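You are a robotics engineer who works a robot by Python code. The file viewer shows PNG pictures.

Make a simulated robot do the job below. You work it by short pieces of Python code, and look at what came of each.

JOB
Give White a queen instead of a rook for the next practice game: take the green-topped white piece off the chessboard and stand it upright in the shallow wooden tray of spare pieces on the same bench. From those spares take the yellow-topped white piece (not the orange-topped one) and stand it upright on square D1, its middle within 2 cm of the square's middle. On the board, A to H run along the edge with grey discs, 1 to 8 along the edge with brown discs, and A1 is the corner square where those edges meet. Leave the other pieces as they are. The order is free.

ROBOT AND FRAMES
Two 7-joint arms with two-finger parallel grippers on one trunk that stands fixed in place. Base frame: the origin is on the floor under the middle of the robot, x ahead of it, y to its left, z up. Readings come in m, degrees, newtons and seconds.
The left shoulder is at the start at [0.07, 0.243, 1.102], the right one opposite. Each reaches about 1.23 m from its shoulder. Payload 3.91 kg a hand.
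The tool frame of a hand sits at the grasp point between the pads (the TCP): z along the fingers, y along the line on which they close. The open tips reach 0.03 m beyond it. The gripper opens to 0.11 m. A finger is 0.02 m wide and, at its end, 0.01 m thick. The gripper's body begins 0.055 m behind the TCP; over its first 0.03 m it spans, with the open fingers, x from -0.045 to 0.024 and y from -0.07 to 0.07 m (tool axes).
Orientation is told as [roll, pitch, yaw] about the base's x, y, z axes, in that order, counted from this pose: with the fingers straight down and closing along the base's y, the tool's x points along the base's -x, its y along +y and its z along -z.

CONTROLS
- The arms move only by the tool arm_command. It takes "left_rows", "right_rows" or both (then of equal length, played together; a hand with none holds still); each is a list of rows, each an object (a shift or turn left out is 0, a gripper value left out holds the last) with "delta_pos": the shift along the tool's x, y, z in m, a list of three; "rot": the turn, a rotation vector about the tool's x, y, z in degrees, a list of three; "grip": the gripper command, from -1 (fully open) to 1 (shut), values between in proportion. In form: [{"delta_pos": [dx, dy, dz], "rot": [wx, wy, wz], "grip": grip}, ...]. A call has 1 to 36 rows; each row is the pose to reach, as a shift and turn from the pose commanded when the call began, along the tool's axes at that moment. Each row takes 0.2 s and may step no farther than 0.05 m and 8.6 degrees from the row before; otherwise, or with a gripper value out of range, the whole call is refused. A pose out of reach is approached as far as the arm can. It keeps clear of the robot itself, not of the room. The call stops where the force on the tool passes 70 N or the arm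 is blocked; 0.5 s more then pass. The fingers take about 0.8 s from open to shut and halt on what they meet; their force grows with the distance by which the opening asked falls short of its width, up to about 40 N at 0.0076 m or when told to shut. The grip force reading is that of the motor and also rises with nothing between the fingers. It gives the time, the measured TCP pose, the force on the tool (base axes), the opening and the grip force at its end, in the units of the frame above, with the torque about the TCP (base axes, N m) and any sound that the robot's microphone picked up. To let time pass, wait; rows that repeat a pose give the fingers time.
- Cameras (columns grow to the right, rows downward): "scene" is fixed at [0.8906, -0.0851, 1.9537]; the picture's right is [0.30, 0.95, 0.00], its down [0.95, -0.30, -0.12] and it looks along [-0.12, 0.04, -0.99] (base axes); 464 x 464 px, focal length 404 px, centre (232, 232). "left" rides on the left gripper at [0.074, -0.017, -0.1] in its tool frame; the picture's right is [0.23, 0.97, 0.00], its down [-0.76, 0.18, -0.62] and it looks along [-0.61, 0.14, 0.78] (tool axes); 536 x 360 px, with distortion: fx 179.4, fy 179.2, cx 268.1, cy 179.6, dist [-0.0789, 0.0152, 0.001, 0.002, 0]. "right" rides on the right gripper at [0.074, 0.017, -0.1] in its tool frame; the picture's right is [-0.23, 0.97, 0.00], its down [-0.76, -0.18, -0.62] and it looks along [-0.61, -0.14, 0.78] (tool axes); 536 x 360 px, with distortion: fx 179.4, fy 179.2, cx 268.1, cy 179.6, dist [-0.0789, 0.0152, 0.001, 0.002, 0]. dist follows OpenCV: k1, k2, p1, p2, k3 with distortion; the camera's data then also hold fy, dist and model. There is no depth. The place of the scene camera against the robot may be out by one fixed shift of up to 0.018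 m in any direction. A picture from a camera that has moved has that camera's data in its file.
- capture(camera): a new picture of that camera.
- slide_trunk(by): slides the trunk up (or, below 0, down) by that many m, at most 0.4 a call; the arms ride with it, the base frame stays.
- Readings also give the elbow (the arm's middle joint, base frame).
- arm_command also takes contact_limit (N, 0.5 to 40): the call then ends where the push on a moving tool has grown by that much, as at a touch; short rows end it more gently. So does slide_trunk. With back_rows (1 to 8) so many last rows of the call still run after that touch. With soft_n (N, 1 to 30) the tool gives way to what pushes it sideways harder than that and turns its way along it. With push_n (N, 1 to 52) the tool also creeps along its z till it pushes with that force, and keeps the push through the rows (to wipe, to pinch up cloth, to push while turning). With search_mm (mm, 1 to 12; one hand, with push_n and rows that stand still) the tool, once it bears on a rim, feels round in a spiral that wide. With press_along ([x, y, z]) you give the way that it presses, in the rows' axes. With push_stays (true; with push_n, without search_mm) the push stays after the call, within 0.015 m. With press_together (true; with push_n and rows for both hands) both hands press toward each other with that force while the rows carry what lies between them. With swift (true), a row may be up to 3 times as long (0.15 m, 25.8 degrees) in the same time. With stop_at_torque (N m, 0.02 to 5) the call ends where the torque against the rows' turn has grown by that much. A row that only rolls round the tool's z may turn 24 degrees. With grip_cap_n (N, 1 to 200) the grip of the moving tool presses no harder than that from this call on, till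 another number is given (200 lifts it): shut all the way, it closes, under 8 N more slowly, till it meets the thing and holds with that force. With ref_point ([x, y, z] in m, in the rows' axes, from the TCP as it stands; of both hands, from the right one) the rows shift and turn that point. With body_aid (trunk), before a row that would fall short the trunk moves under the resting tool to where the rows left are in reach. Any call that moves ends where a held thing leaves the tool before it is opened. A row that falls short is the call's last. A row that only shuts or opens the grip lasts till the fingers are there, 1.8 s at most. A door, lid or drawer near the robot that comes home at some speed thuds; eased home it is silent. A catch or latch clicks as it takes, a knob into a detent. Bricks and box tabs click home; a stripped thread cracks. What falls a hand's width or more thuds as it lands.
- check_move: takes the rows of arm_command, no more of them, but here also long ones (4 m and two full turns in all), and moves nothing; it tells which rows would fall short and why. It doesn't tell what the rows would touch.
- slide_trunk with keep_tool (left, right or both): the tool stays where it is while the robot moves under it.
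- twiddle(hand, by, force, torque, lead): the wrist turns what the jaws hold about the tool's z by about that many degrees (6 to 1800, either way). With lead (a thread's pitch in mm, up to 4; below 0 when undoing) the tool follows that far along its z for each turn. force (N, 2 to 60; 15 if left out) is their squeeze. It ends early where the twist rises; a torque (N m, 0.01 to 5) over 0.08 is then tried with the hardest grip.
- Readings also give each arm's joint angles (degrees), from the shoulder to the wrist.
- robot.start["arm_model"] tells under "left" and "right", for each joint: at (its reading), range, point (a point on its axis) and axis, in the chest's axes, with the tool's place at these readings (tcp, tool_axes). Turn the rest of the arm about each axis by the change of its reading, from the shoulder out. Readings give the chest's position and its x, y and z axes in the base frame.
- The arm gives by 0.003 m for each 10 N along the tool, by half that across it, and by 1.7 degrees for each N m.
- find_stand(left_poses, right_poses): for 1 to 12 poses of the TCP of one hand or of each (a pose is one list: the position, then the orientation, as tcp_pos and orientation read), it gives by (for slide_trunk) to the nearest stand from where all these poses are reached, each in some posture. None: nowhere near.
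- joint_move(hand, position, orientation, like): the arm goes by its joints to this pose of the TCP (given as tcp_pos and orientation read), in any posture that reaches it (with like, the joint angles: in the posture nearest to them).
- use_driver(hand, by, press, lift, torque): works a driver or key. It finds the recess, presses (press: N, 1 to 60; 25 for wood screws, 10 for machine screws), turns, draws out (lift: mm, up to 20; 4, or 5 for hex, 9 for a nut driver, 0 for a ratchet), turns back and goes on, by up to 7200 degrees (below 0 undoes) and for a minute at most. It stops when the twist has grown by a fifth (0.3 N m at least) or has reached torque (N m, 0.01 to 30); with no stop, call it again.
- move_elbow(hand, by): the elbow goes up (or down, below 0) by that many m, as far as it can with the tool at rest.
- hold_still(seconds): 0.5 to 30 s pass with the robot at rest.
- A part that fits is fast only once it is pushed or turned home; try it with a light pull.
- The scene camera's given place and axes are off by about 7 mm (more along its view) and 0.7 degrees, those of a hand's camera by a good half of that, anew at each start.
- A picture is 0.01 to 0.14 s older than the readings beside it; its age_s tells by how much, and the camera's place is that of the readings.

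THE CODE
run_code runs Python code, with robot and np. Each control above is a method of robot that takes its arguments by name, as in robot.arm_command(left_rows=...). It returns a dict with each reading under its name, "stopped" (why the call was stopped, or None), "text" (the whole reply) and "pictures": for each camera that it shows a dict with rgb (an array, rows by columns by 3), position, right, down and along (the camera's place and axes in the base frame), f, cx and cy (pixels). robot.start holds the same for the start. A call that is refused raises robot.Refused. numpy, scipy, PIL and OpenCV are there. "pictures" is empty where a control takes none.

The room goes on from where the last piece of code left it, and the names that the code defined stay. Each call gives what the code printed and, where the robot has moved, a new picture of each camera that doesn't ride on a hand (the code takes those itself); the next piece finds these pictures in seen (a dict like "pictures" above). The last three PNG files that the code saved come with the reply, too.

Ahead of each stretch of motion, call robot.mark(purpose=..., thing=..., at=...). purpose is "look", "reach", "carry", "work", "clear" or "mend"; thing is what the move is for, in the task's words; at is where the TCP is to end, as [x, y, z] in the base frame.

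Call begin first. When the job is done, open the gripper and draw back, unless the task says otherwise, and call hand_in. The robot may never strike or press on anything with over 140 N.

Request:
begin()

```text
The code runs in /workdir/runs/start0.
time_s: 0.0
left_tcp_pos: [0.5944, 0.2399, 1.079]
left_orientation: [0.0, 0.1, 0.0]
left_force: [0.3, 0.1, -0.1]
left_moment: [-0.02, -0.01, 0.0]
left_grip_width: 0.1098
left_grasp_force: 0.0
left_joint angles: [82.2, 54.6, -58.8, 125.5, 100.8, -112.6, 71.8]
left_elbow: [0.4068, 0.666, 1.0769]
right_tcp_pos: [0.5507, -0.3294, 1.1189]
right_orientation: [0.0, 0.1, 0.0]
right_force: [0.1, 0.4, 0.1]
right_moment: [0.01, -0.02, -0.03]
right_grip_width: 0.1101
right_grasp_force: 0.0
right_joint angles: [-13.0, 128.5, 24.9, 128.0, 124.7, -73.4, 45.9]
right_elbow: [0.1805, -0.6546, 1.435]
trunk travel left (down, up): [-0.547, 0.393]
chest position: [0.0094, -0.0006, 1.1006]
chest axes: [[1.0, -0.0002, -0.0071], [0.0002, 1.0, 0.0002], [0.0071, -0.0002, 1.0]]
at 0 s; pictures: scene
```

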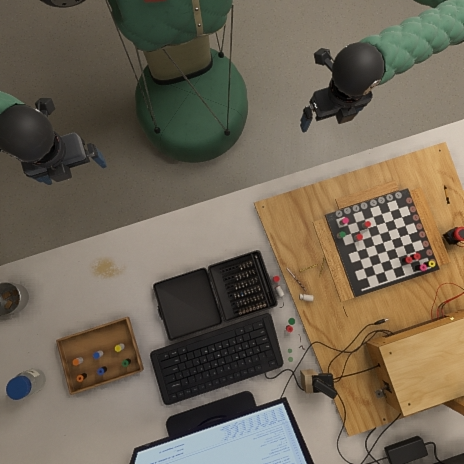

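```python
from PIL import Image
import cv2
print({k:v for k,v in robot.start.items() if k not in('pictures','text')})
sc=robot.start['pictures']['scene']
print({k:v for k,v in sc.items() if k!='rgb'})
def crop(p,box,s,name):
    im=Image.fromarray(np.array(p['rgb'] if isinstance(p,dict) else p).astype(np.uint8)).crop(box)
    im=im.resize((im.width*s,im.height*s),Image.BICUBIC); im.save(name)
ims=[robot.capture(camera='scene')['pictures']['scene']['rgb'].astype(float) for i in range(6)]
scavg=np.mean(ims,0)
crop(scavg,(310,175,460,315),7,'board.png')
crop(scavg,(45,305,155,405),9,'tray.png')
```

```text
{'stopped': None, 'time_s': 0.0, 'left_tcp_pos': [0.5944, 0.2399, 1.079], 'left_orientation': [0.0, 0.1, 0.0], 'left_force': [0.3, 0.1, -0.1], 'left_moment': [-0.02, -0.01, 0.0], 'left_grip_width': 0.1098, 'left_grasp_force': 0.0, 'left_joint angles': [82.2, 54.6, -58.8, 125.5, 100.8, -112.6, 71.8], 'left_elbow': [0.4068, 0.666, 1.0769], 'right_tcp_pos': [0.5507, -0.3294, 1.1189], 'right_orientation': [0.0, 0.1, 0.0], 'right_force': [0.1, 0.4, 0.1], 'right_moment': [0.01, -0.02, -0.03], 'right_grip_width': 0.1101, 'right_grasp_force': 0.0, 'right_joint angles': [-13.0, 128.5, 24.9, 128.0, 124.7, -73.4, 45.9], 'right_elbow': [0.1805, -0.6546, 1.435], 'trunk travel left (down, up)': [-0.547, 0.393], 'chest position': [0.0094, -0.0006, 1.1006], 'chest axes': [[1.0, -0.0002, -0.0071], [0.0002, 1.0, 0.0002], [0.0071, -0.0002, 1.0]], 'arm_model': {'left': {'at': [82.21, 54.55, -58.82, 125.48, 100.82, -112.63, 71.84], 'range': [[-66.0, 170.0], [-23.0, 147.0], [-147.0, 147.0], [2.0, 144.0], [-164.0, 164.0], [-115.0, 115.0], [-172.0, 172.0]], 'point': [[0.0621, 0.1561, 0.0011], [0.0621, 0.2428, 0.0011], [0.1554, 0.3749, -0.011], [0.4013, 0.6649, -0.0236], [0.4802, 0.5388, 0.0454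], [0.5763, 0.2411, 0.1773], [0.5771, 0.2411, 0.1223]], 'axis': [[0.0, -1.0, 0.0002], [0.1285, 0.0002, 0.9917], [-0.5751, -0.8146, 0.0747], [0.3084, -0.3005, -0.9026], [-0.2831, 0.8768, -0.3887], [-0.9499, -0.3123, -0.0125], [-0.0132, 0.0001, 0.9999]], 'slides': [False, False, False, False, False, False, False], 'tcp': [0.5788, 0.2411, -0.0126], 'tool_axes': [[-0.9999, -0.0007, -0.0132], [-0.0007, 1.0, -0.0001], [0.0132, -0.0001, -0.9999]]}, 'right': {'at': [-13.03, 128.5, 24.94, 128.01, 124.7, -73.42, 45.93], 'range': [[-66.0, 170.0], [-23.0, 147.0], [-147.0, 147.0], [2.0, 144.0], [-164.0, 164.0], [-115.0, 115.0], [-172.0, 172.0]], 'point': [[0.0621, -0.1556, 0.0012], [0.0621, -0.2422, 0.0012], [0.0842, -0.3692, 0.0998], [0.1712, -0.6557, 0.3345], [0.3041, -0.5625, 0.3109], [0.5316, -0.3288, 0.217], [0.5323, -0.3288, 0.162]], 'axis': [[0.0, -1.0, 0.0002], [-0.9759, 0.0001, 0.2184], [0.136, -0.7825, 0.6077], [-0.2565, 0.5646, 0.7845], [0.6703, 0.6887, -0.2765], [0.7186, -0.6954, 0.0099], [0.0135, -0.0002, -0.9999]], 'slides': [False, False, False, False, False, False, False], 'tcp': [0.5342, -0.3288, 0.027], 'tool_axes': [[-0.9999, -0.0002, -0.0135], [-0.0002, 1.0, -0.0002], [0.0135, -0.0002, -0.9999]]}}}
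{'position': array([ 0.8906, -0.0851,  1.9537]), 'right': array([0.3034, 0.9529, 0.    ]), 'down': array([ 0.9458, -0.3011, -0.1219]), 'along': array([-0.1161,  0.037 , -0.9925]), 'f': 403.5, 'cx': 232.0, 'cy': 232.0, 'age_s': 0.106}
at 0 s; pictures: board.png, tray.png
```

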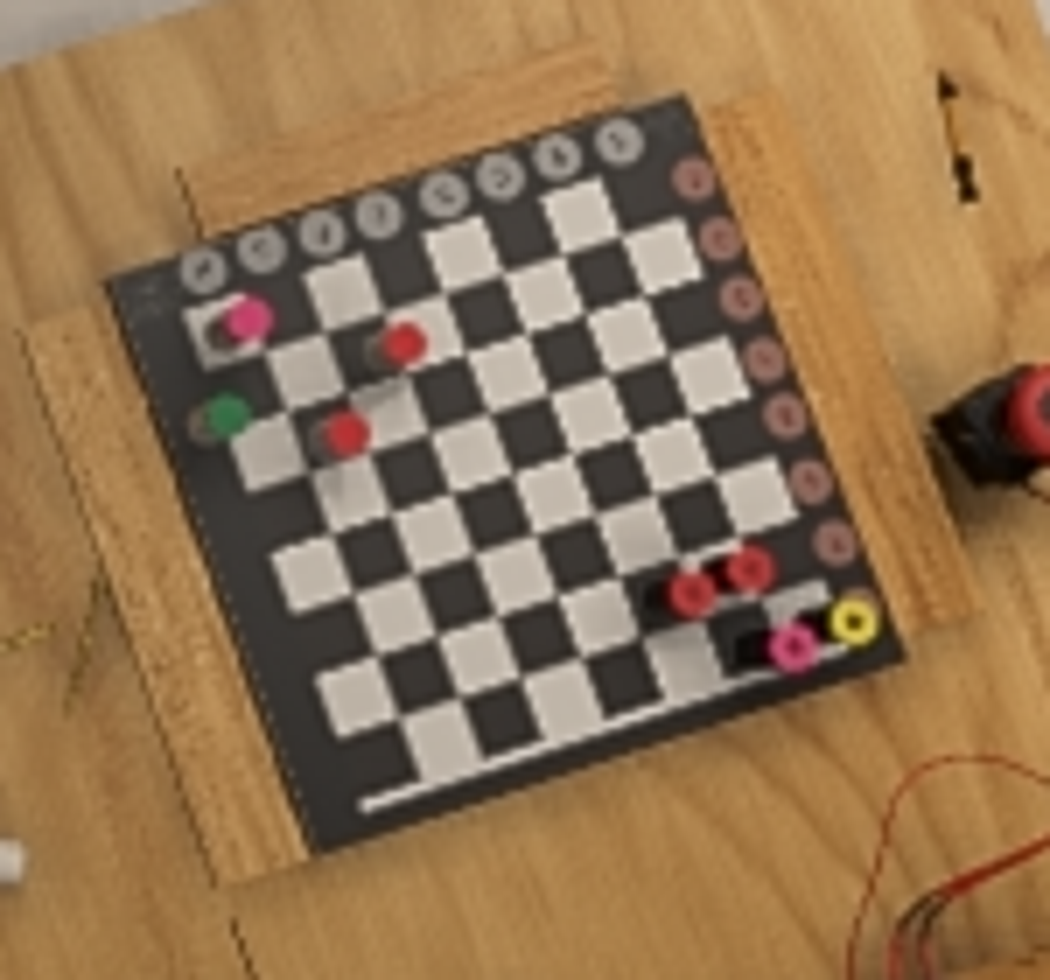

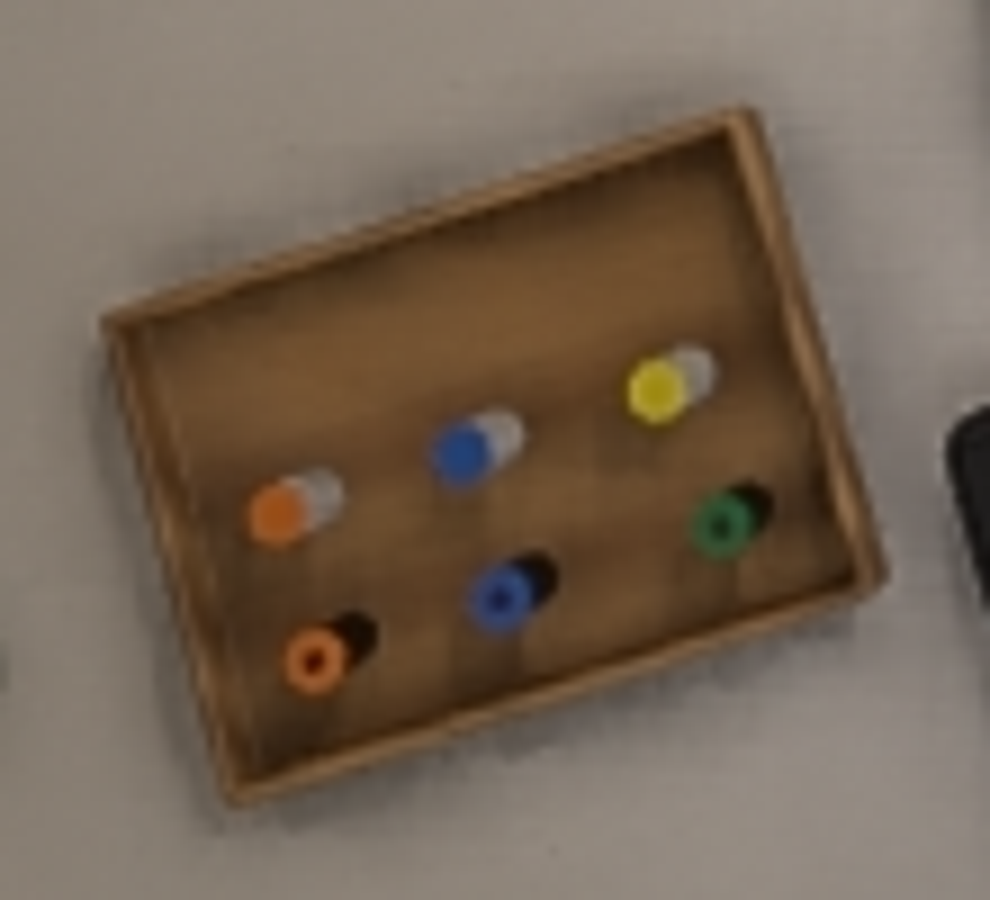

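```python
L0=robot.capture(camera='left')['pictures']['left']
R0=robot.capture(camera='right')['pictures']['right']
print({k:v for k,v in L0.items() if k!='rgb'})
print({k:v for k,v in R0.items() if k!='rgb'})
crop(L0,(0,0,536,360),2,'l0.png');crop(R0,(0,0,536,360),2,'r0.png')
crop(scavg,(0,0,464,464),2,'sc.png')
```

```text
{'position': array([0.5217, 0.2237, 1.1788]), 'right': array([-0.2279,  0.9737, -0.0011]), 'down': array([0.7617, 0.1789, 0.6227]), 'along': array([ 0.6066,  0.141 , -0.7825]), 'f': 179.4, 'cx': 268.1, 'cy': 179.6, 'fy': 179.2, 'dist': array([-0.0789,  0.0152,  0.001 ,  0.002 ,  0.    ]), 'model': 'radial', 'age_s': 0.044}
{'position': array([ 0.4757, -0.3108,  1.2203]), 'right': array([ 0.227 ,  0.9739, -0.    ]), 'down': array([ 0.7619, -0.1776,  0.6228]), 'along': array([ 0.6066, -0.1414, -0.7824]), 'f': 179.4, 'cx': 268.1, 'cy': 179.6, 'fy': 179.2, 'dist': array([-0.0789,  0.0152,  0.001 ,  0.002 ,  0.    ]), 'model': 'radial', 'age_s': 0.046}
at 0 s; pictures: l0.png, r0.png, sc.png
```

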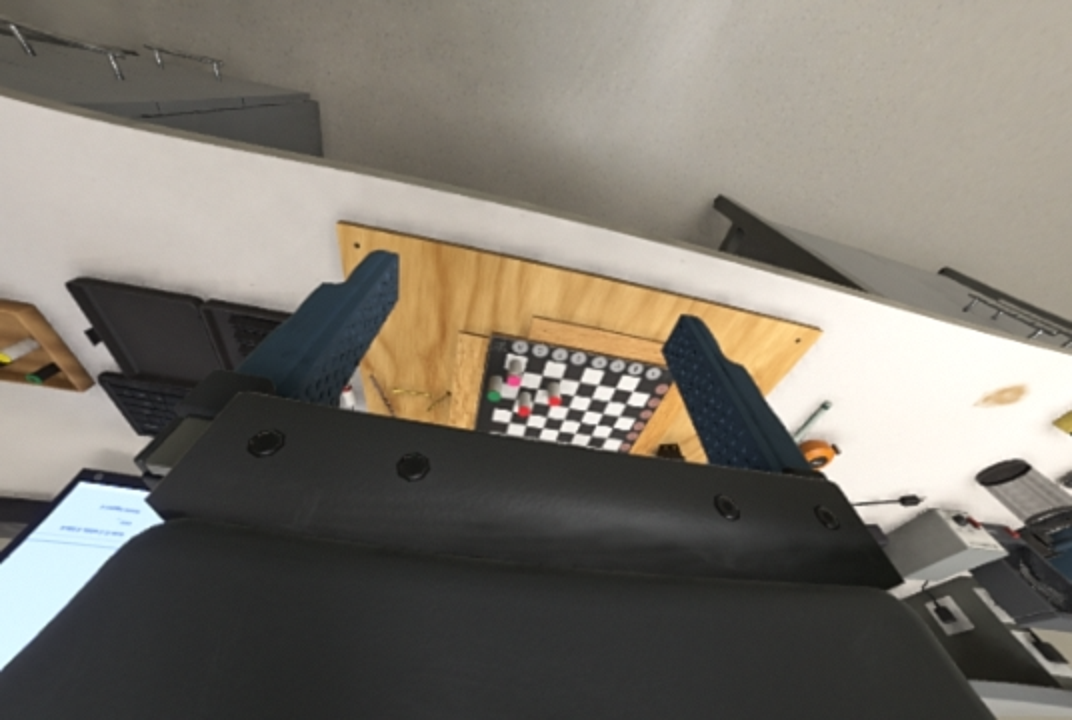

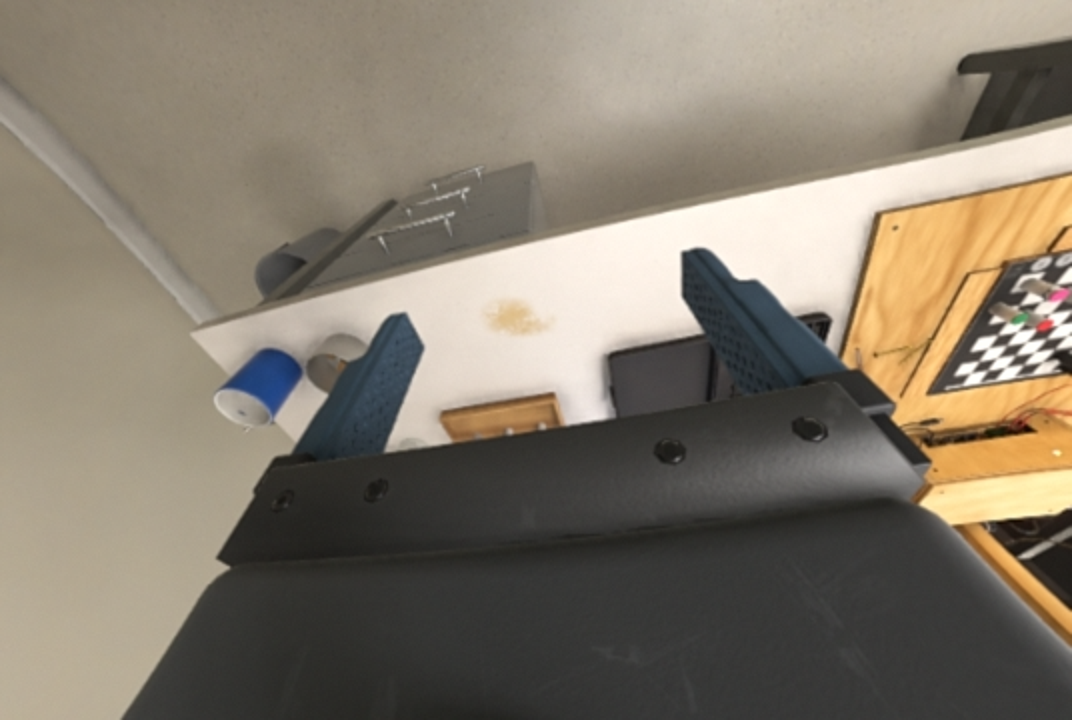

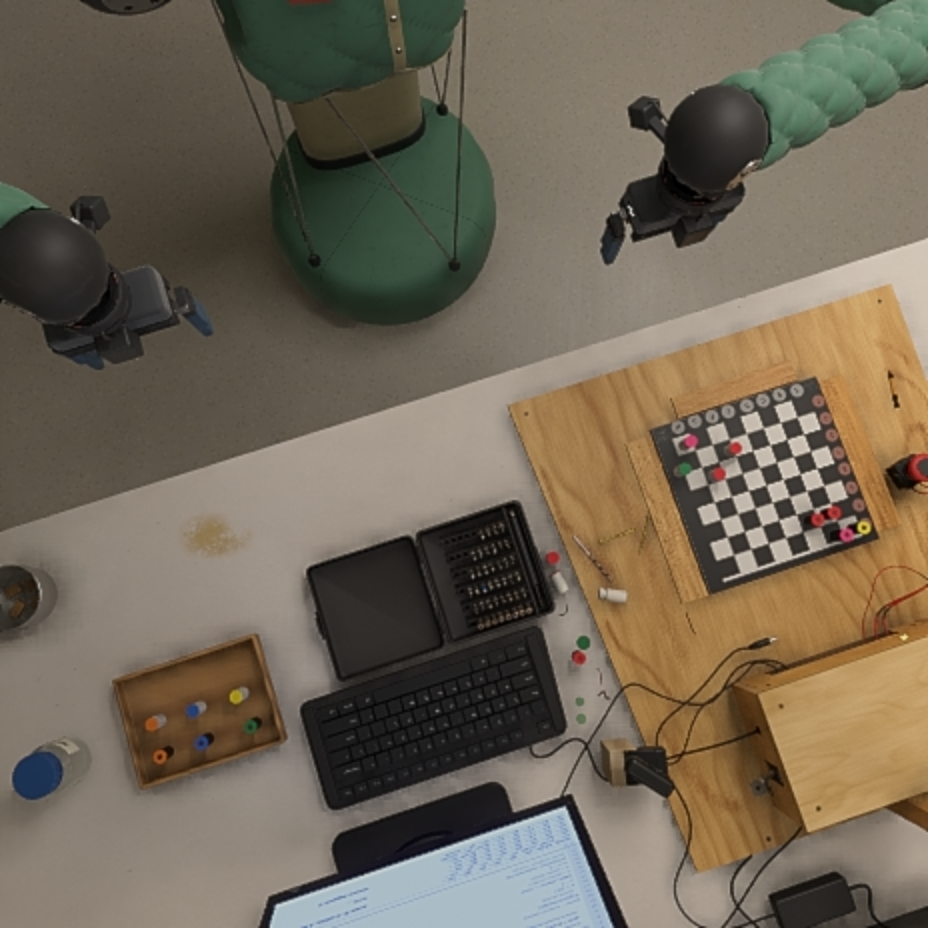

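```python
def cap(cam,n=6):
    ps=[robot.capture(camera=cam)['pictures'][cam] for i in range(n)]
    p=dict(ps[-1]); p['rgb']=np.mean([q['rgb'].astype(float) for q in ps],0); return p
L0=cap('left');R0=cap('right');S0=cap('scene')
crop(L0,(220,150,350,235),8,'l0.png');crop(R0,(440,100,536,215),9,'r0.png');crop(L0,(0,135,70,205),10,'l0t.png')
def ray(p,u,v):
    if 'dist' in p:
        K=np.array([[p['f'],0,p['cx']],[0,p['fy'],p['cy']],[0,0,1]])
        x,y=cv2.undistortPointsIter(np.array([[[u,v]]],float),K,np.array(p['dist']),None,None,(3,100,1e-9))[0,0]
    else: x,y=(u-p['cx'])/p['f'],(v-p['cy'])/p['f']
    d=x*p['right']+y*p['down']+p['along']; return np.array(p['position']),d/np.linalg.norm(d)
def proj(p,X):
    d=np.atleast_2d(X)-p['position']; c=np.stack([d@p['right'],d@p['down'],d@p['along']],1)
    if 'dist' in p:
        K=np.array([[p['f'],0,p['cx']],[0,p['fy'],p['cy']],[0,0,1]])
        return cv2.projectPoints(c,np.zeros(3),np.zeros(3),K,np.array(p['dist']))[0][:,0]
    return np.stack([p['cx']+p['f']*c[:,0]/c[:,2],p['cy']+p['f']*c[:,1]/c[:,2]],1)
def onz(p,u,v,z):
    o,d=ray(p,u,v); return o+d*(z-o[2])/d[2]
def tri(*obs):
    A=np.zeros((3,3));b=np.zeros(3);rs=[]
    for p,u,v in obs:
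        o,d=ray(p,u,v);M=np.eye(3)-np.outer(d,d);A+=M;b+=M@o;rs.append((o,M))
    X=np.linalg.solve(A,b);return X.round(4),[round(float(np.linalg.norm(M@(X-o))),4) for o,M in rs]
```

```text
at 0 s; pictures: l0.png, r0.png, l0t.png
```

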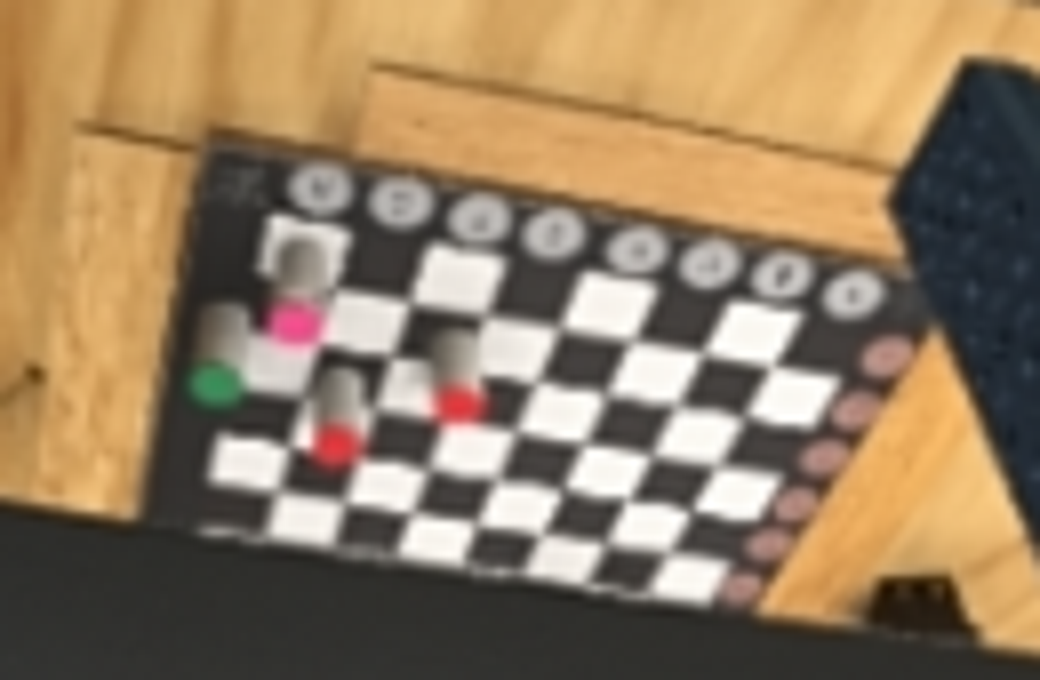

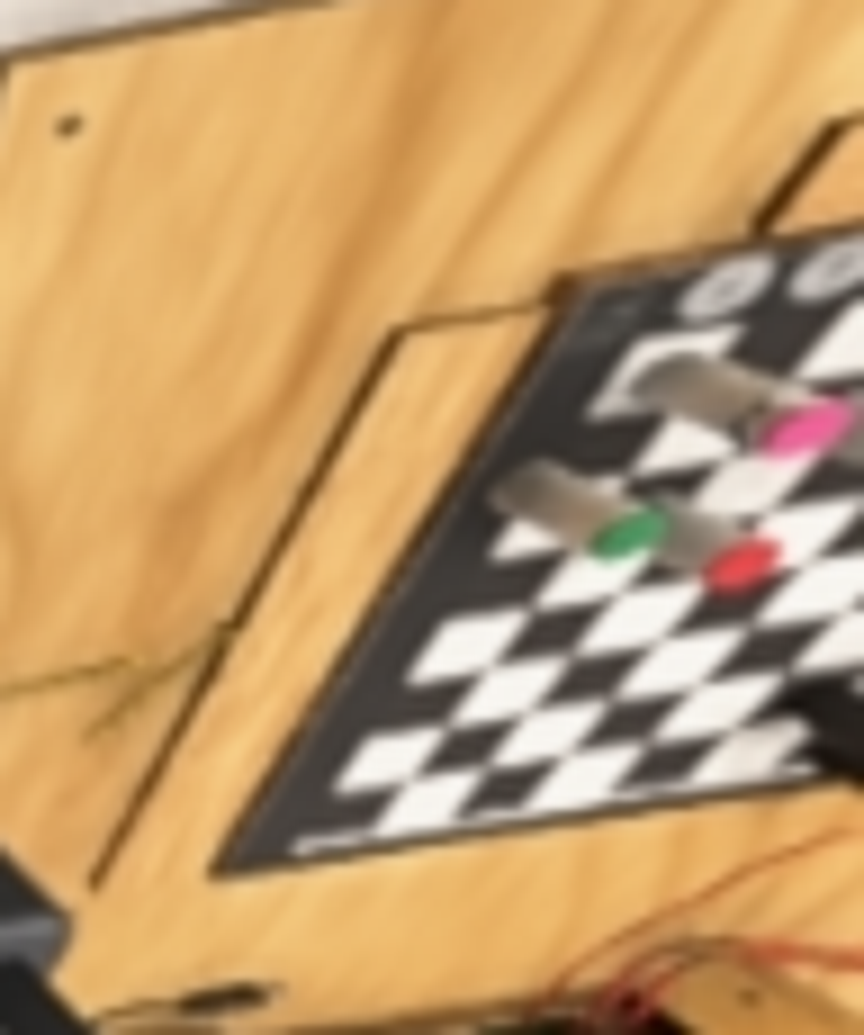

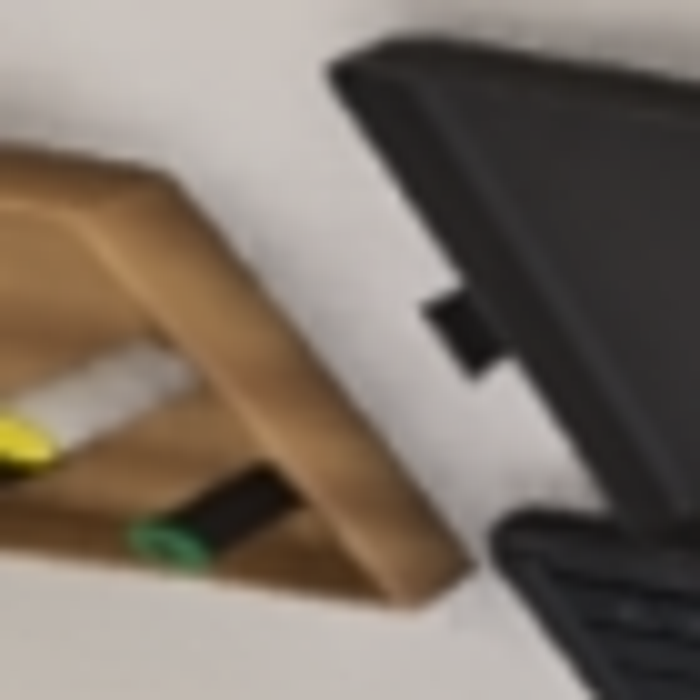

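```python
s=lambda X,Y:(S0,310+X/7,175+Y/7)
st=lambda X,Y:(S0,45+X/9,305+Y/9)
l=lambda X,Y:(L0,220+X/8-.5,150+Y/8-.5)
lt=lambda X,Y:(L0,X/10-.5,135+Y/10-.5)
r=lambda X,Y:(R0,440+X/9-.5,100+Y/9-.5)
pts={'green top':(s(228,414),l(216,384),r(630,535)),'pink top':(s(249,320),l(294,323),r(808,428)),'red G3':(s(346,434),l(336,446),r(742,565)),
'red E2':(s(404,343),l(459,405)),'D1':(s(462,253),l(611,304)),'F1':(s(343,291),l(460,278)),'corner':(s(108,277),l(208,142),r(580,285)),
'H5':(s(309,575),l(250,461),r(470,648)),'green base':(s(207,426),l(226,322),r(528,485)),
'tray green':(st(724,526),lt(170,545)),'yellow top':(st(657,391),lt(15,440)),'tray far corner':(st(886,590),lt(412,608)),'tray near corner':(st(745,108),lt(88,210),(R0,554/2-.5,400/2-.5))}
for k,v in pts.items():
    print(k,tri(*v), tri(v[0],v[1])[0], tri(v[1],v[2]) if len(v)>2 else '')
crop(R0,(205,185,295,230),10,'r0t.png')
```

```text
green top (array([0.8481, 0.248 , 0.8488]), [0.0118, 0.0054, 0.0139]) [0.8587 0.2455 0.8384] (array([0.83  , 0.2418, 0.8621]), [0.0029, 0.0029])
pink top (array([0.8148, 0.2673, 0.8519]), [0.0124, 0.0057, 0.0141]) [0.8257 0.2657 0.8389] (array([0.7969, 0.2599, 0.8661]), [0.0026, 0.0026])
red G3 (array([0.8699, 0.2912, 0.8464]), [0.0118, 0.0048, 0.014]) [0.8808 0.2896 0.8356] (array([0.8505, 0.2834, 0.8605]), [0.0026, 0.0026])
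red E2 (array([0.8535, 0.3257, 0.8334]), [0.0004, 0.0004]) [0.8535 0.3257 0.8334] 
D1 (array([0.8243, 0.3737, 0.801 ]), [0.0001, 0.0001]) [0.8243 0.3737 0.801 ] 
F1 (array([0.8243, 0.32  , 0.8022]), [0.001, 0.001]) [0.8243 0.32   0.8022] 
corner (array([0.7793, 0.2305, 0.8154]), [0.0117, 0.0044, 0.013]) [0.7888 0.2284 0.802 ] (array([0.7652, 0.2261, 0.8281]), [0.0033, 0.0033])
H5 (array([0.9182, 0.2683, 0.8166]), [0.0127, 0.0057, 0.0148]) [0.9302 0.2658 0.8037] (array([0.8959, 0.261 , 0.8322]), [0.0016, 0.0016])
green base (array([0.8487, 0.2482, 0.819 ]), [0.0127, 0.0051, 0.0145]) [0.8599 0.2458 0.8059] (array([0.8301, 0.2423, 0.8336]), [0.0028, 0.0028])
tray green (array([ 1.0078, -0.4323,  0.8227]), [0.007, 0.007]) [ 1.0078 -0.4323  0.8227] 
yellow top (array([ 0.9639, -0.4387,  0.8271]), [0.0059, 0.0059]) [ 0.9639 -0.4387  0.8271] 
tray far corner (array([ 1.0414, -0.396 ,  0.8088]), [0.0088, 0.0088]) [ 1.0414 -0.396   0.8088] 
tray near corner (array([ 0.8873, -0.3873,  0.8093]), [0.0096, 0.0085, 0.0106]) [ 0.8907 -0.3958  0.8076] (array([ 0.8704, -0.3756,  0.8216]), [0.0016, 0.0016])
at 0 s; pictures: r0t.png
```

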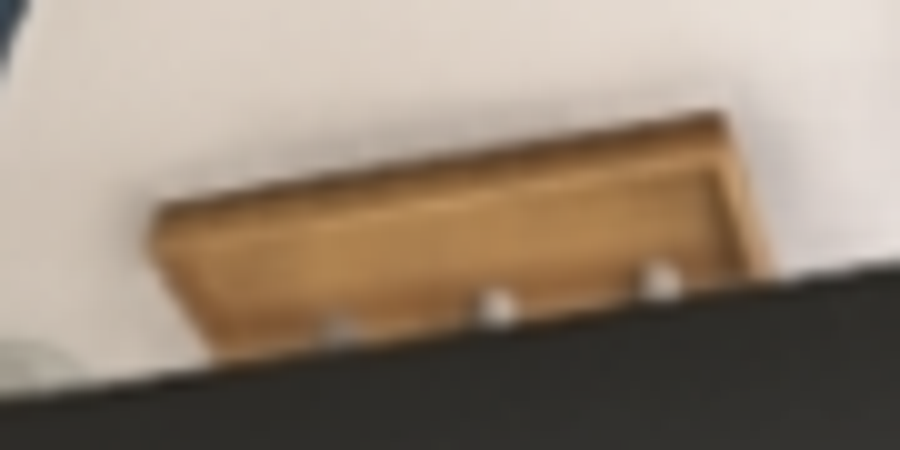

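```python
from scipy.spatial.transform import Rotation as Rot
from PIL import ImageDraw
RB=np.diag([-1.,1,-1])
def Rof(o): return Rot.from_euler('xyz',o,degrees=True).as_matrix()@RB
def overlay(p,box,sc_,P,name,off=0.0):
    im=Image.fromarray(np.array(p['rgb']).astype(np.uint8)).crop(box); im=im.resize((im.width*sc_,im.height*sc_),Image.BICUBIC)
    d=ImageDraw.Draw(im)
    for u,v in proj(p,np.array(P)):
        x,y=(u+off-box[0])*sc_,(v+off-box[1])*sc_; d.ellipse((x-2,y-2,x+2,y+2),fill=(255,0,0))
    im.save(name)
def tips(pos,o,w):
    R=Rof(o); return [np.array(pos)+R@np.array([x,sg*(w/2+t),0.03]) for sg in(-1,1) for x in(-.01,.01) for t in(0,.01)]
S=robot.start
overlay(S0,(290,90,370,145),12,tips(S['left_tcp_pos'],S['left_orientation'],.11),'a.png')
overlay(S0,(25,130,120,195),10,tips(S['right_tcp_pos'],S['right_orientation'],.11),'b.png')
overlay(R0,(160,105,400,205),5,tips(S['right_tcp_pos'],S['right_orientation'],.11),'c.png',.5)
print(robot.find_stand(right_poses=[[0.95,-0.43,0.84,0,0,0],[0.81,0.37,0.86,0,0,10],[0.81,0.37,0.96,0,0,10],[0.845,0.245,0.86,0,0,10]])['text'])
print(robot.find_stand(left_poses=[[0.90,-0.43,0.84,0,0,0],[0.845,0.245,0.86,0,0,10]])['text'])
```

```text
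by: 0.0
by: None
at 0 s; pictures: scene, a.png, b.png, c.png
```

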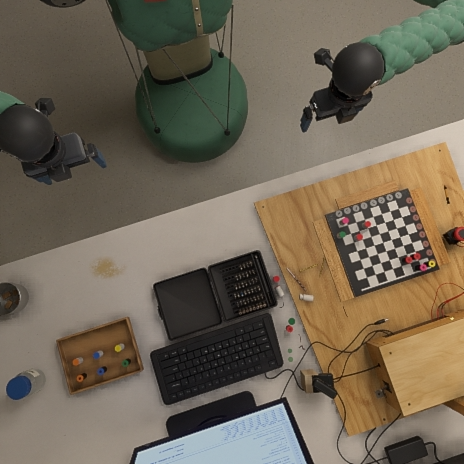

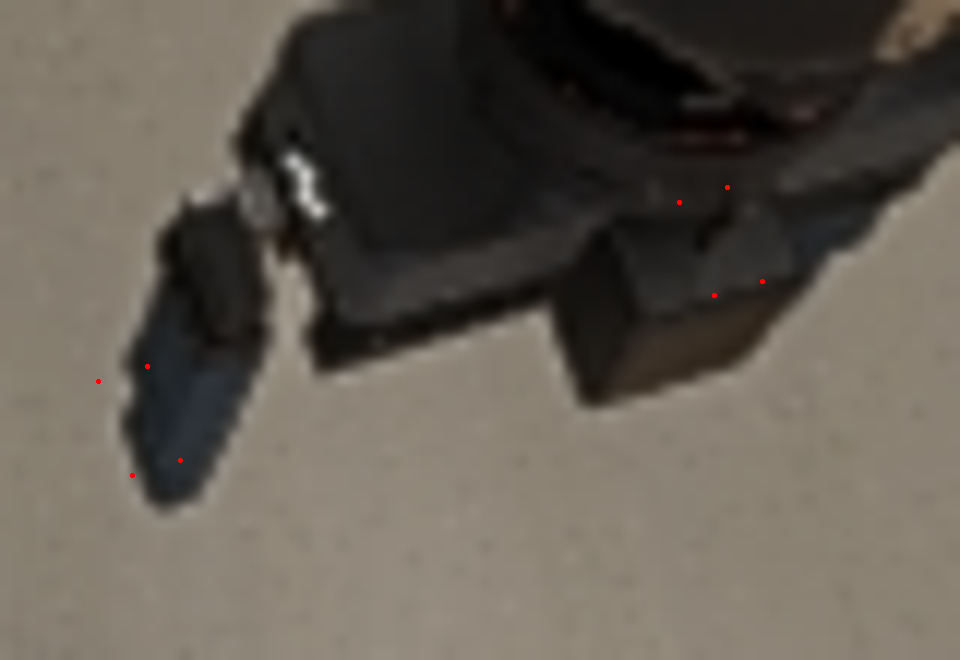

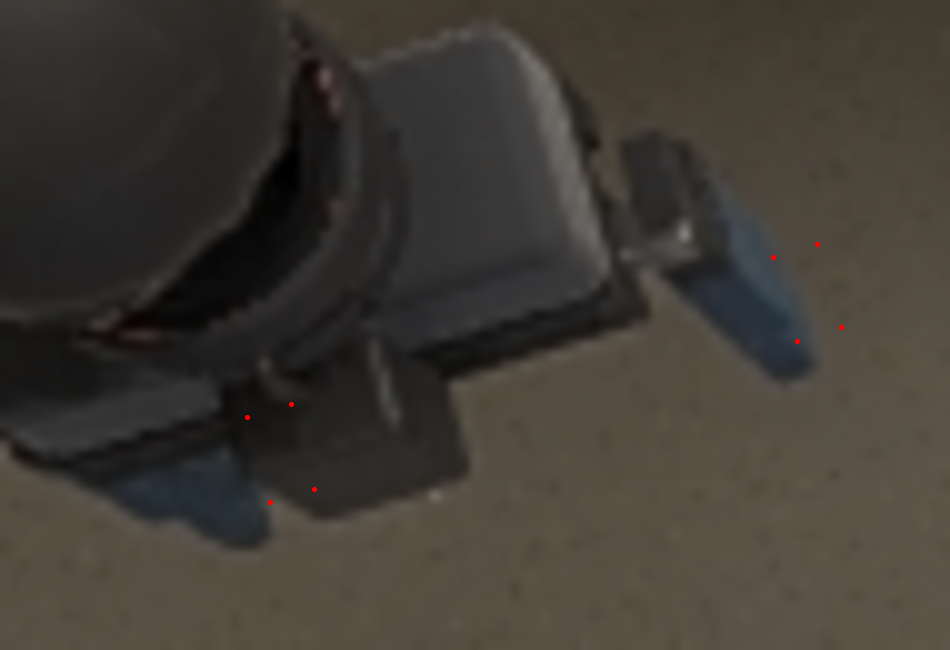

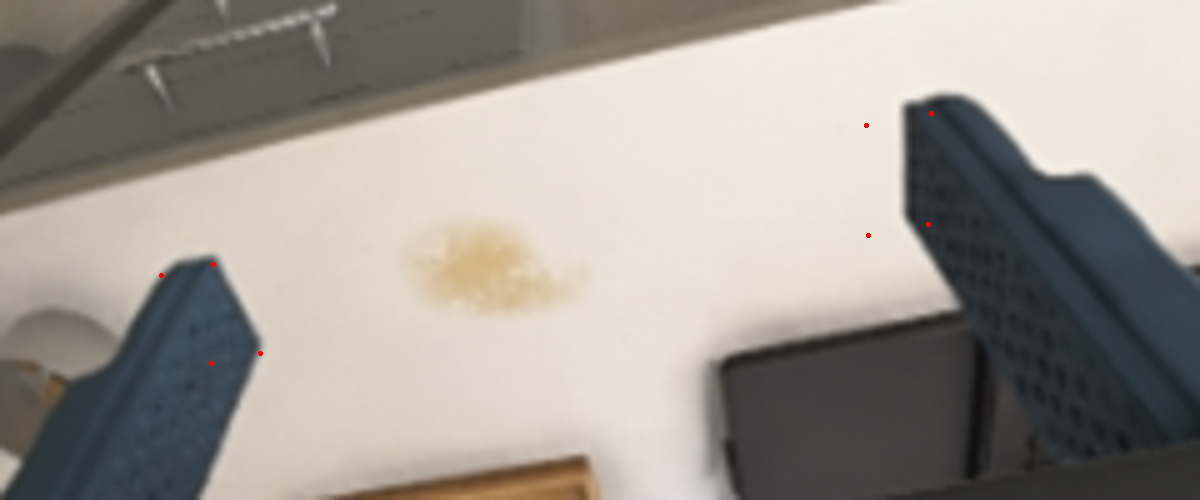

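```python
overlay(L0,(140,105,380,205),5,tips(S['left_tcp_pos'],S['left_orientation'],.11),'c.png',.5)
c=robot.capture(camera='right'); print(c['text'])
R=Rof(S['right_orientation']); print(R.T@(R0['position']-S['right_tcp_pos']), R.T@R0['right'],R.T@R0['down'],R.T@R0['along'])
R=Rof(S['left_orientation']); print(R.T@(L0['position']-S['left_tcp_pos']), R.T@L0['right'],R.T@L0['down'],R.T@L0['along'])
crop(L0,(160,100,220,140),12,'a.png');crop(S0,(245,185,305,225),12,'b.png')
```

```text
taken
[ 0.07517686  0.0186     -0.10126895] [-2.26999654e-01  9.73900000e-01 -3.96189539e-04] [-0.76081185 -0.1776     -0.62412882] [-0.60796462 -0.1414      0.78134009]
[ 0.07287407 -0.0162     -0.09967296] [0.22789773 0.9737     0.00149776] [-0.76061202  0.1789     -0.62402847] [-0.6079648   0.141       0.78144009]
at 0 s; pictures: c.png, a.png, b.png
```

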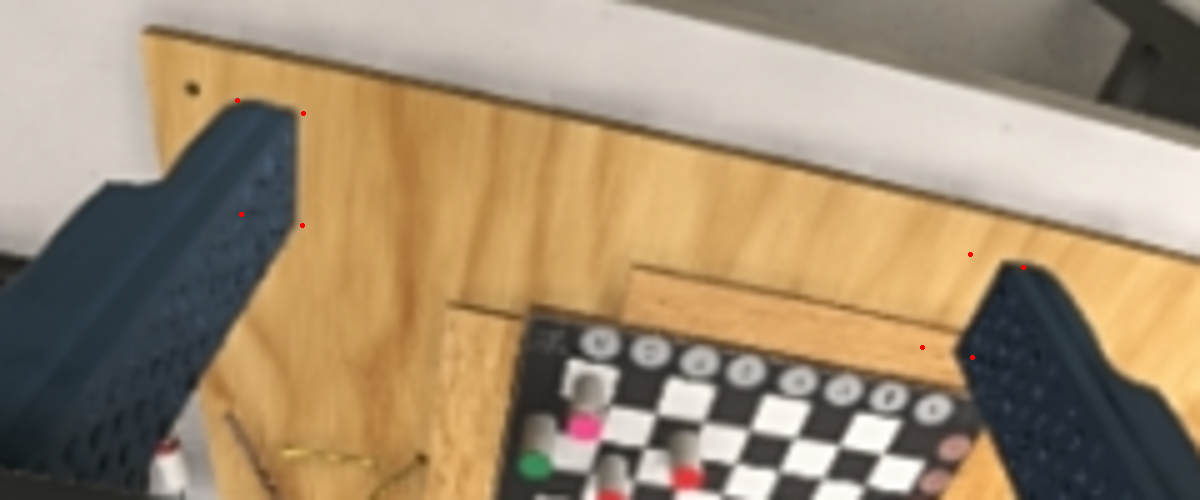

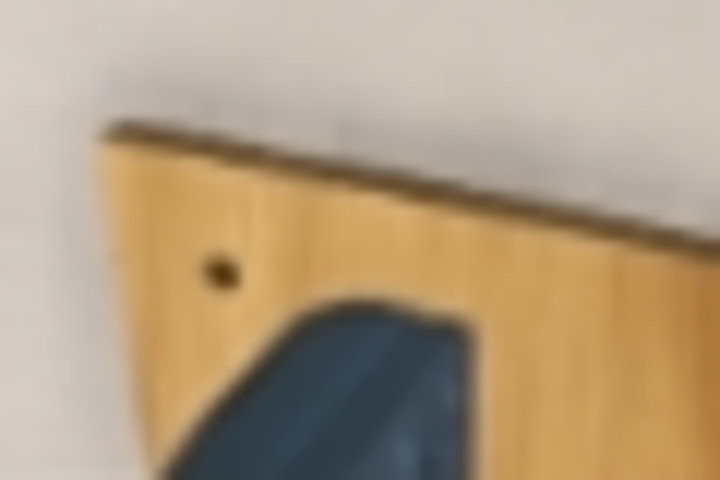

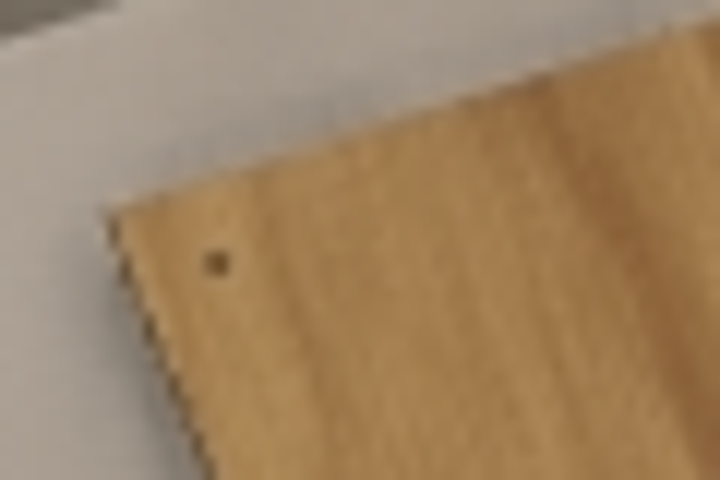

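```python
from scipy.optimize import least_squares
S0['cam']='s';L0['cam']='l';R0['cam']='r'
def corr(p,prm):
    i={'s':0,'l':6,'r':12}[p['cam']]; M=np.stack([p['right'],p['down'],p['along']],1)
    q=dict(p); q['position']=p['position']+M@prm[i:i+3]; M2=M@Rot.from_rotvec(prm[i+3:i+6]).as_matrix()
    q['right'],q['down'],q['along']=M2.T; return q
pts['hole']=((S0,245+218/12,185+264/12),(L0,160+221/12-.5,100+272/12-.5),r(68,126))
pts['hole2']=((S0,880/2,301/2),(L0,797.5/2-.5,340.5/2-.5))
pts['stain']=((S0,209/2,535/2),(R0,160+480/5-.5,105+265/5-.5))
pts['tray near right']=(st(101,320),(R0,205+150/10-.5,185+243/10-.5))
pts['H7']=(s(354,698),r(387,761))
# fixed obs: (pic,u,v,tcp,ori,width,side,xsign,thick,sigma)
fo=[]
Lp,Lo,Rp,Ro=S['left_tcp_pos'],S['left_orientation'],S['right_tcp_pos'],S['right_orientation']
for X,Y,sg,xs in[(214,255,-1,1),(261,343,-1,-1),(904,103,1,1),(906,214,1,-1)]: fo.append((R0,160+X/5-.5,105+Y/5-.5,Rp,Ro,.11,sg,xs,0,1.))
for X,Y,sg,xs in[(298,110,-1,1),(297,222,-1,-1),(1003,260,1,1),(954,352,1,-1)]: fo.append((L0,140+X/5-.5,105+Y/5-.5,Lp,Lo,.11,sg,xs,0,1.))
fo+= [(S0,290+176/12,90+510/12,Lp,Lo,.11,-1,-1,.005,.8),(S0,25+797/10,130+380/10,Rp,Ro,.11,1,-1,.005,.8),(S0,25+250/10,130+548/10,Rp,Ro,.11,-1,-1,.005,.8)]
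same=[['D1','F1','corner','H5','H7'],['hole','hole2'],['tray far corner','tray near corner','tray near right']]
def bundle(show=True):
    global prm,PT
    keys=list(pts)
    def res(x):
        prm=x[:20];P=x[20:].reshape(-1,3);o=[]
        cache={}
        def C(p):
            if id(p) not in cache: cache[id(p)]=corr(p,prm)
            return cache[id(p)]
        for k,X in zip(keys,P):
            for p,u,v in pts[k]: o+=list((proj(C(p),X)[0]-[u,v])/(1.5 if k in('stain','green base') else .5))
        for p,u,v,tp,to,w,sg,xs,t,sig in fo:
            X=np.array(tp)+Rof(to)@np.array([xs*.01,sg*(w/2+t+prm[19]),.03+prm[18]]); o+=list((proj(C(p),X)[0]-[u,v])/sig)
        for g in same:
            z=np.array([P[keys.index(k)][2] for k in g if k in keys]); o+=list((z-z.mean())/.0007)
        sig=np.array([.012]*3+[.012]*3+([.003]*3+[.007]*3)*2+[.005,.002]); o+=list(prm/sig)
        return np.array(o)
    x0=np.r_[np.zeros(20),np.concatenate([tri(*pts[k])[0] for k in keys])]
    so=least_squares(res,x0,x_scale=.01,loss='soft_l1',f_scale=2); prm=so.x[:20];PT=dict(zip(keys,so.x[20:].reshape(-1,3)))
    sd=np.sqrt(np.diag(np.linalg.inv(so.jac.T@so.jac)))[20:].reshape(-1,3)
    if show:
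        print('cost',so.cost,len(so.fun)-len(x0)); print(prm.round(4))
        for k,d in zip(keys,sd): print(k,PT[k].round(4),d.round(4),[round(float(np.linalg.norm(proj(corr(p,prm),PT[k])[0]-[u,v])),1) for p,u,v in pts[k]])
bundle()
```

```text
cost 16.197172097775475 66
[-0.0031 -0.0043  0.0175  0.0107  0.0013  0.0017 -0.0028  0.0016  0.0026
  0.0012  0.0027 -0.0007 -0.0014  0.0037  0.0021 -0.0037 -0.0094  0.0045
 -0.004   0.0011]
green top [0.8429 0.2417 0.8541] [0.0021 0.0015 0.0033] [0.2, 0.2, 0.2]
pink top [0.81   0.2609 0.8577] [0.002  0.0015 0.0033] [0.4, 0.4, 0.2]
red G3 [0.8642 0.2839 0.852 ] [0.0022 0.0016 0.0034] [0.1, 0.1, 0.0]
red E2 [0.8374 0.3183 0.8512] [0.0024 0.0017 0.0038] [0.2, 0.2]
D1 [0.809  0.3637 0.8221] [0.0023 0.0018 0.0034] [0.1, 0.0]
F1 [0.8092 0.3127 0.8221] [0.0023 0.0017 0.0034] [0.1, 0.1]
corner [0.7754 0.2246 0.8218] [0.0019 0.0014 0.0033] [0.3, 0.2, 0.5]
H5 [0.9114 0.2615 0.8222] [0.0025 0.0017 0.0034] [0.3, 0.3, 0.5]
green base [0.8432 0.242  0.8251] [0.0035 0.0032 0.005 ] [0.2, 0.0, 0.2]
tray green [ 0.9911 -0.4156  0.8325] [0.0029 0.0025 0.0044] [0.1, 0.1]
yellow top [ 0.9489 -0.422   0.8361] [0.0028 0.0025 0.0043] [0.4, 0.3]
tray far corner [ 1.0237 -0.3813  0.818 ] [0.0031 0.0025 0.004 ] [1.0, 0.8]
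tray near corner [ 0.878  -0.3813  0.8176] [0.0025 0.002  0.0039] [0.4, 0.3, 1.0]
hole [0.6991 0.0666 0.8137] [0.0016 0.0012 0.0029] [0.3, 0.1, 0.1]
hole2 [0.6977 0.6058 0.8137] [0.0024 0.003  0.0031] [0.2, 0.2]
stain [ 0.7253 -0.4109  0.797 ] [0.0041 0.0039 0.0096] [0.1, 0.1]
tray near right [ 0.8782 -0.5809  0.8178] [0.0029 0.0027 0.004 ] [0.2, 0.4]
H7 [0.9626 0.2611 0.8221] [0.0026 0.002  0.0034] [0.1, 0.1]
at 0 s; pictures: none, as the robot has not moved
```

```python
from scipy.spatial.transform import Slerp
from scipy.special import comb
cmd={'left':(np.array(Lp),Rof(Lo)),'right':(np.array(Rp),Rof(Ro))}
gw={'left':.11,'right':.11}
G=lambda w:float(np.clip(1-2*w/.11,-1,1))
def bez(P,n=400):
    P=np.array(P,float);k=len(P)-1;t=np.linspace(0,1,n)[:,None]
    return sum(comb(k,i)*t**i*(1-t)**(k-i)*P[i] for i in range(k+1))
def prof(n,ramp):
    t=np.arange(n)+.5; v=np.minimum(1,np.minimum(t,n-t)/ramp); return np.cumsum(v)/v.sum()
def plan(hand,ctrl,ori,w=None,n=None,step=.045,ramp=2.5,curve=None):
    p0,R0_=cmd[hand]; C=bez([p0]+list(ctrl)) if curve is None else curve
    sl=np.r_[0,np.cumsum(np.linalg.norm(np.diff(C,axis=0),axis=1))]
    if n is None:
        n=2
        while np.diff(np.r_[0,prof(n,ramp)]).max()*sl[-1]>step: n+=1
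    R1=Rof(ori); rv=Rot.from_matrix(R0_.T@R1).as_rotvec(degrees=True); rows=[]
    for f in prof(n,ramp):
        p=np.array([np.interp(f*sl[-1],sl,C[:,i]) for i in range(3)])
        row={'delta_pos':(R0_.T@(p-p0)).tolist(),'rot':(rv*f).tolist()}
        if w is not None: row['grip']=G(w)
        rows.append(row)
    return rows,(C[-1].copy(),R1)
def rep(o,h='right'):
    print({k:v for k,v in o.items() if k.startswith(h) or k in('stopped','time_s','chest position') or 'sound' in k})
rr,re=plan('right',[[0.949,-0.422,1.07],[0.949,-0.422,0.93]],[0,0,0],w=.036)
lr,le=plan('left',[[0.52,0.50,1.08]],[0,0,0],n=len(rr))
print(len(rr)); print(robot.check_move(left_rows=lr,right_rows=rr)['text'])
t,_=plan('right',[[1.1,-0.5,0.95],[0.81,0.364,0.95],[0.81,0.364,0.87]],[0,0,10])
print(len(t),robot.check_move(right_rows=t)['text'])
```

```text
14
every row is in reach
25 right hand would fall short: row 12, 13, 14, 15, 16, 17, 18, 19, 20, 21, 22, 23, 24, 25 (row 12: joint 1, 2 at its end (1 is at the shoulder); short by 0.046 m and 1.0 degrees; another posture of the arm reaches the last pose; with body_aid the robot looks for a place from which the rows are in reach)
at 0 s; pictures: scene
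```

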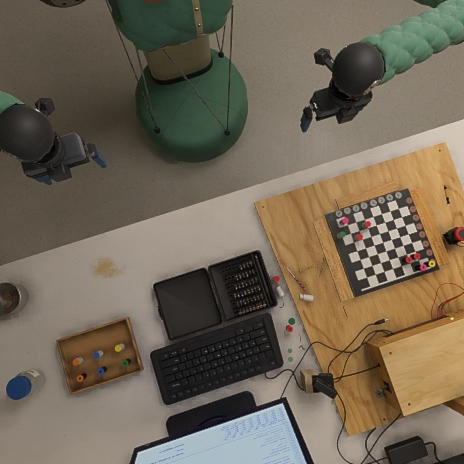

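```python
AM=S['arm_model'];CP=np.array(S['chest position']);CA=np.array(S['chest axes']).T
def fk(h,q,CP=CP,CA=CA):
    m=AM[h];R=np.eye(3);t=np.zeros(3);P=[]
    for i in range(7):
        p=np.array(m['point'][i]);P.append(R@p+t)
        Ri=Rot.from_rotvec(np.array(m['axis'][i])/np.linalg.norm(m['axis'][i])*np.radians(q[i]-m['at'][i])).as_matrix()
        t=R@(p-Ri@p)+t;R=R@Ri
    return CP+CA@(R@np.array(m['tcp'])+t),CA@R@np.array(m['tool_axes']).T,[CP+CA@p for p in P]
def ik(h,pos,ori,q0,ez=None):
    rg=np.array(AM[h]['range']);Rt=Rof(ori)
    def f(q):
        p,R,P=fk(h,q);o=np.r_[(p-pos)*100,Rot.from_matrix(R.T@Rt).as_rotvec()*30,(q-q0)*.0005]
        return o if ez is None else np.r_[o,(P[3][2]-ez)*5]
    so=least_squares(f,np.clip(q0,rg[:,0]+1,rg[:,1]-1),bounds=(rg[:,0],rg[:,1]));return so.x,np.linalg.norm(so.fun[:6])
q0=np.array(S['right_joint angles']);print(fk('right',q0)[0],fk('right',q0)[2][3])
rng=np.random.default_rng(0);rg=np.array(AM['right']['range'])
for name,pos,ori in[('tray',[0.949,-0.422,0.95],[0,0,0]),('D1',[0.81,0.364,0.86],[0,0,10])]:
  for ez in(1.15,1.25):
    sol=[]
    for i in range(25):
        q,e=ik('right',np.array(pos),ori,rng.uniform(rg[:,0],rg[:,1]),ez)
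        if e<.05 and abs(fk('right',q)[2][3][2]-ez)<.03 and not any(np.abs(q-x).max()<20 for x in sol): sol.append(q);print(name,ez,q.round(0),fk('right',q)[2][3].round(2))
```

```text
[ 0.54381126 -0.32969833  1.12378937] [ 0.18267626 -0.65641573  1.43379129]
tray 1.15 [ 96. -22.  96.  70. -96. -88. -48.] [ 0.59 -0.08  1.15]
tray 1.15 [  97.   45.  -99.   70.  -84.   88. -155.] [ 0.48 -0.6   1.15]
tray 1.15 [ 98.  45. -99.  70.  96. -88.  25.] [ 0.48 -0.6   1.15]
tray 1.15 [ 96. -22.  96.  70.  84.  88. 132.] [ 0.59 -0.08  1.15]
tray 1.25 [108. -18. 119.  70.  65.  75. 136.] [ 0.58 -0.11  1.25]
tray 1.25 [ 108.  -18.  119.   70. -115.  -75.  -44.] [ 0.58 -0.11  1.25]
tray 1.25 [ 113.   40. -128.   70.  115.  -76.   21.] [ 0.48 -0.56  1.25]
tray 1.25 [ 113.   40. -128.   70.  -65.   75. -159.] [ 0.48 -0.56  1.25]
tray 1.25 [-66. 141.  49.  70. 117. -74.  20.] [ 0.48 -0.56  1.26]
D1 1.15 [  97.  -15. -109.   55.  -72.   77. -123.] [ 0.58 -0.07  1.15]
D1 1.15 [  97.  -15. -109.   55.  107.  -77.   57.] [ 0.58 -0.07  1.15]
D1 1.25 [ 110.  -23. -136.   55.  -38.   64. -133.] [ 0.54 -0.01  1.25]
D1 1.25 [ 110.  -23. -136.   55.  142.  -64.   47.] [ 0.54 -0.01  1.25]
at 0 s; pictures: none, as the robot has not moved
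```

```python
for ez in (1.10,1.15,1.2,1.25):
    q1,e=ik('right',np.array([0.945,-0.422,0.95]),[0,0,0],np.array([98,45,-99,70,96,-88,25.]),ez)
    print(ez,q1.round(0))
    for f in np.linspace(0,1,9):
        p,R,P=fk('right',q0+(q1-q0)*f);print('  ',p.round(3),'tilt',round(np.degrees(np.arccos(-R[2,2]))),'elbow',P[3].round(2))
```

```text
1.1 [ 89.  45. -84.  71.  88. -95.  25.]
   [ 0.544 -0.33   1.124] tilt 0 elbow [ 0.18 -0.66  1.43]
   [ 0.57  -0.462  1.144] tilt 8 elbow [ 0.11 -0.72  1.36]
   [ 0.584 -0.573  1.12 ] tilt 15 elbow [ 0.07 -0.76  1.27]
   [ 0.607 -0.643  1.058] tilt 20 elbow [ 0.08 -0.78  1.17]
   [ 0.654 -0.66   0.984] tilt 23 elbow [ 0.13 -0.78  1.08]
   [ 0.722 -0.63   0.921] tilt 23 elbow [ 0.21 -0.76  1.03]
   [ 0.801 -0.566  0.89 ] tilt 20 elbow [ 0.3  -0.72  1.01]
   [ 0.878 -0.491  0.898] tilt 12 elbow [ 0.4  -0.67  1.04]
code10:6: RuntimeWarning: invalid value encountered in arccos
  p,R,P=fk('right',q0+(q1-q0)*f);print('  ',p.round(3),'tilt',round(np.degrees(np.arccos(-R[2,2]))),'elbow',P[3].round(2))
Traceback (most recent call last):
  File "code10", line 6, in <module>
    p,R,P=fk('right',q0+(q1-q0)*f);print('  ',p.round(3),'tilt',round(np.degrees(np.arccos(-R[2,2]))),'elbow',P[3].round(2))
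                                                                ~~~~~^^^^^^^^^^^^^^^^^^^^^^^^^^^^^^^^
ValueError: cannot convert float NaN to integer
at 0 s; pictures: none, as the robot has not moved
```

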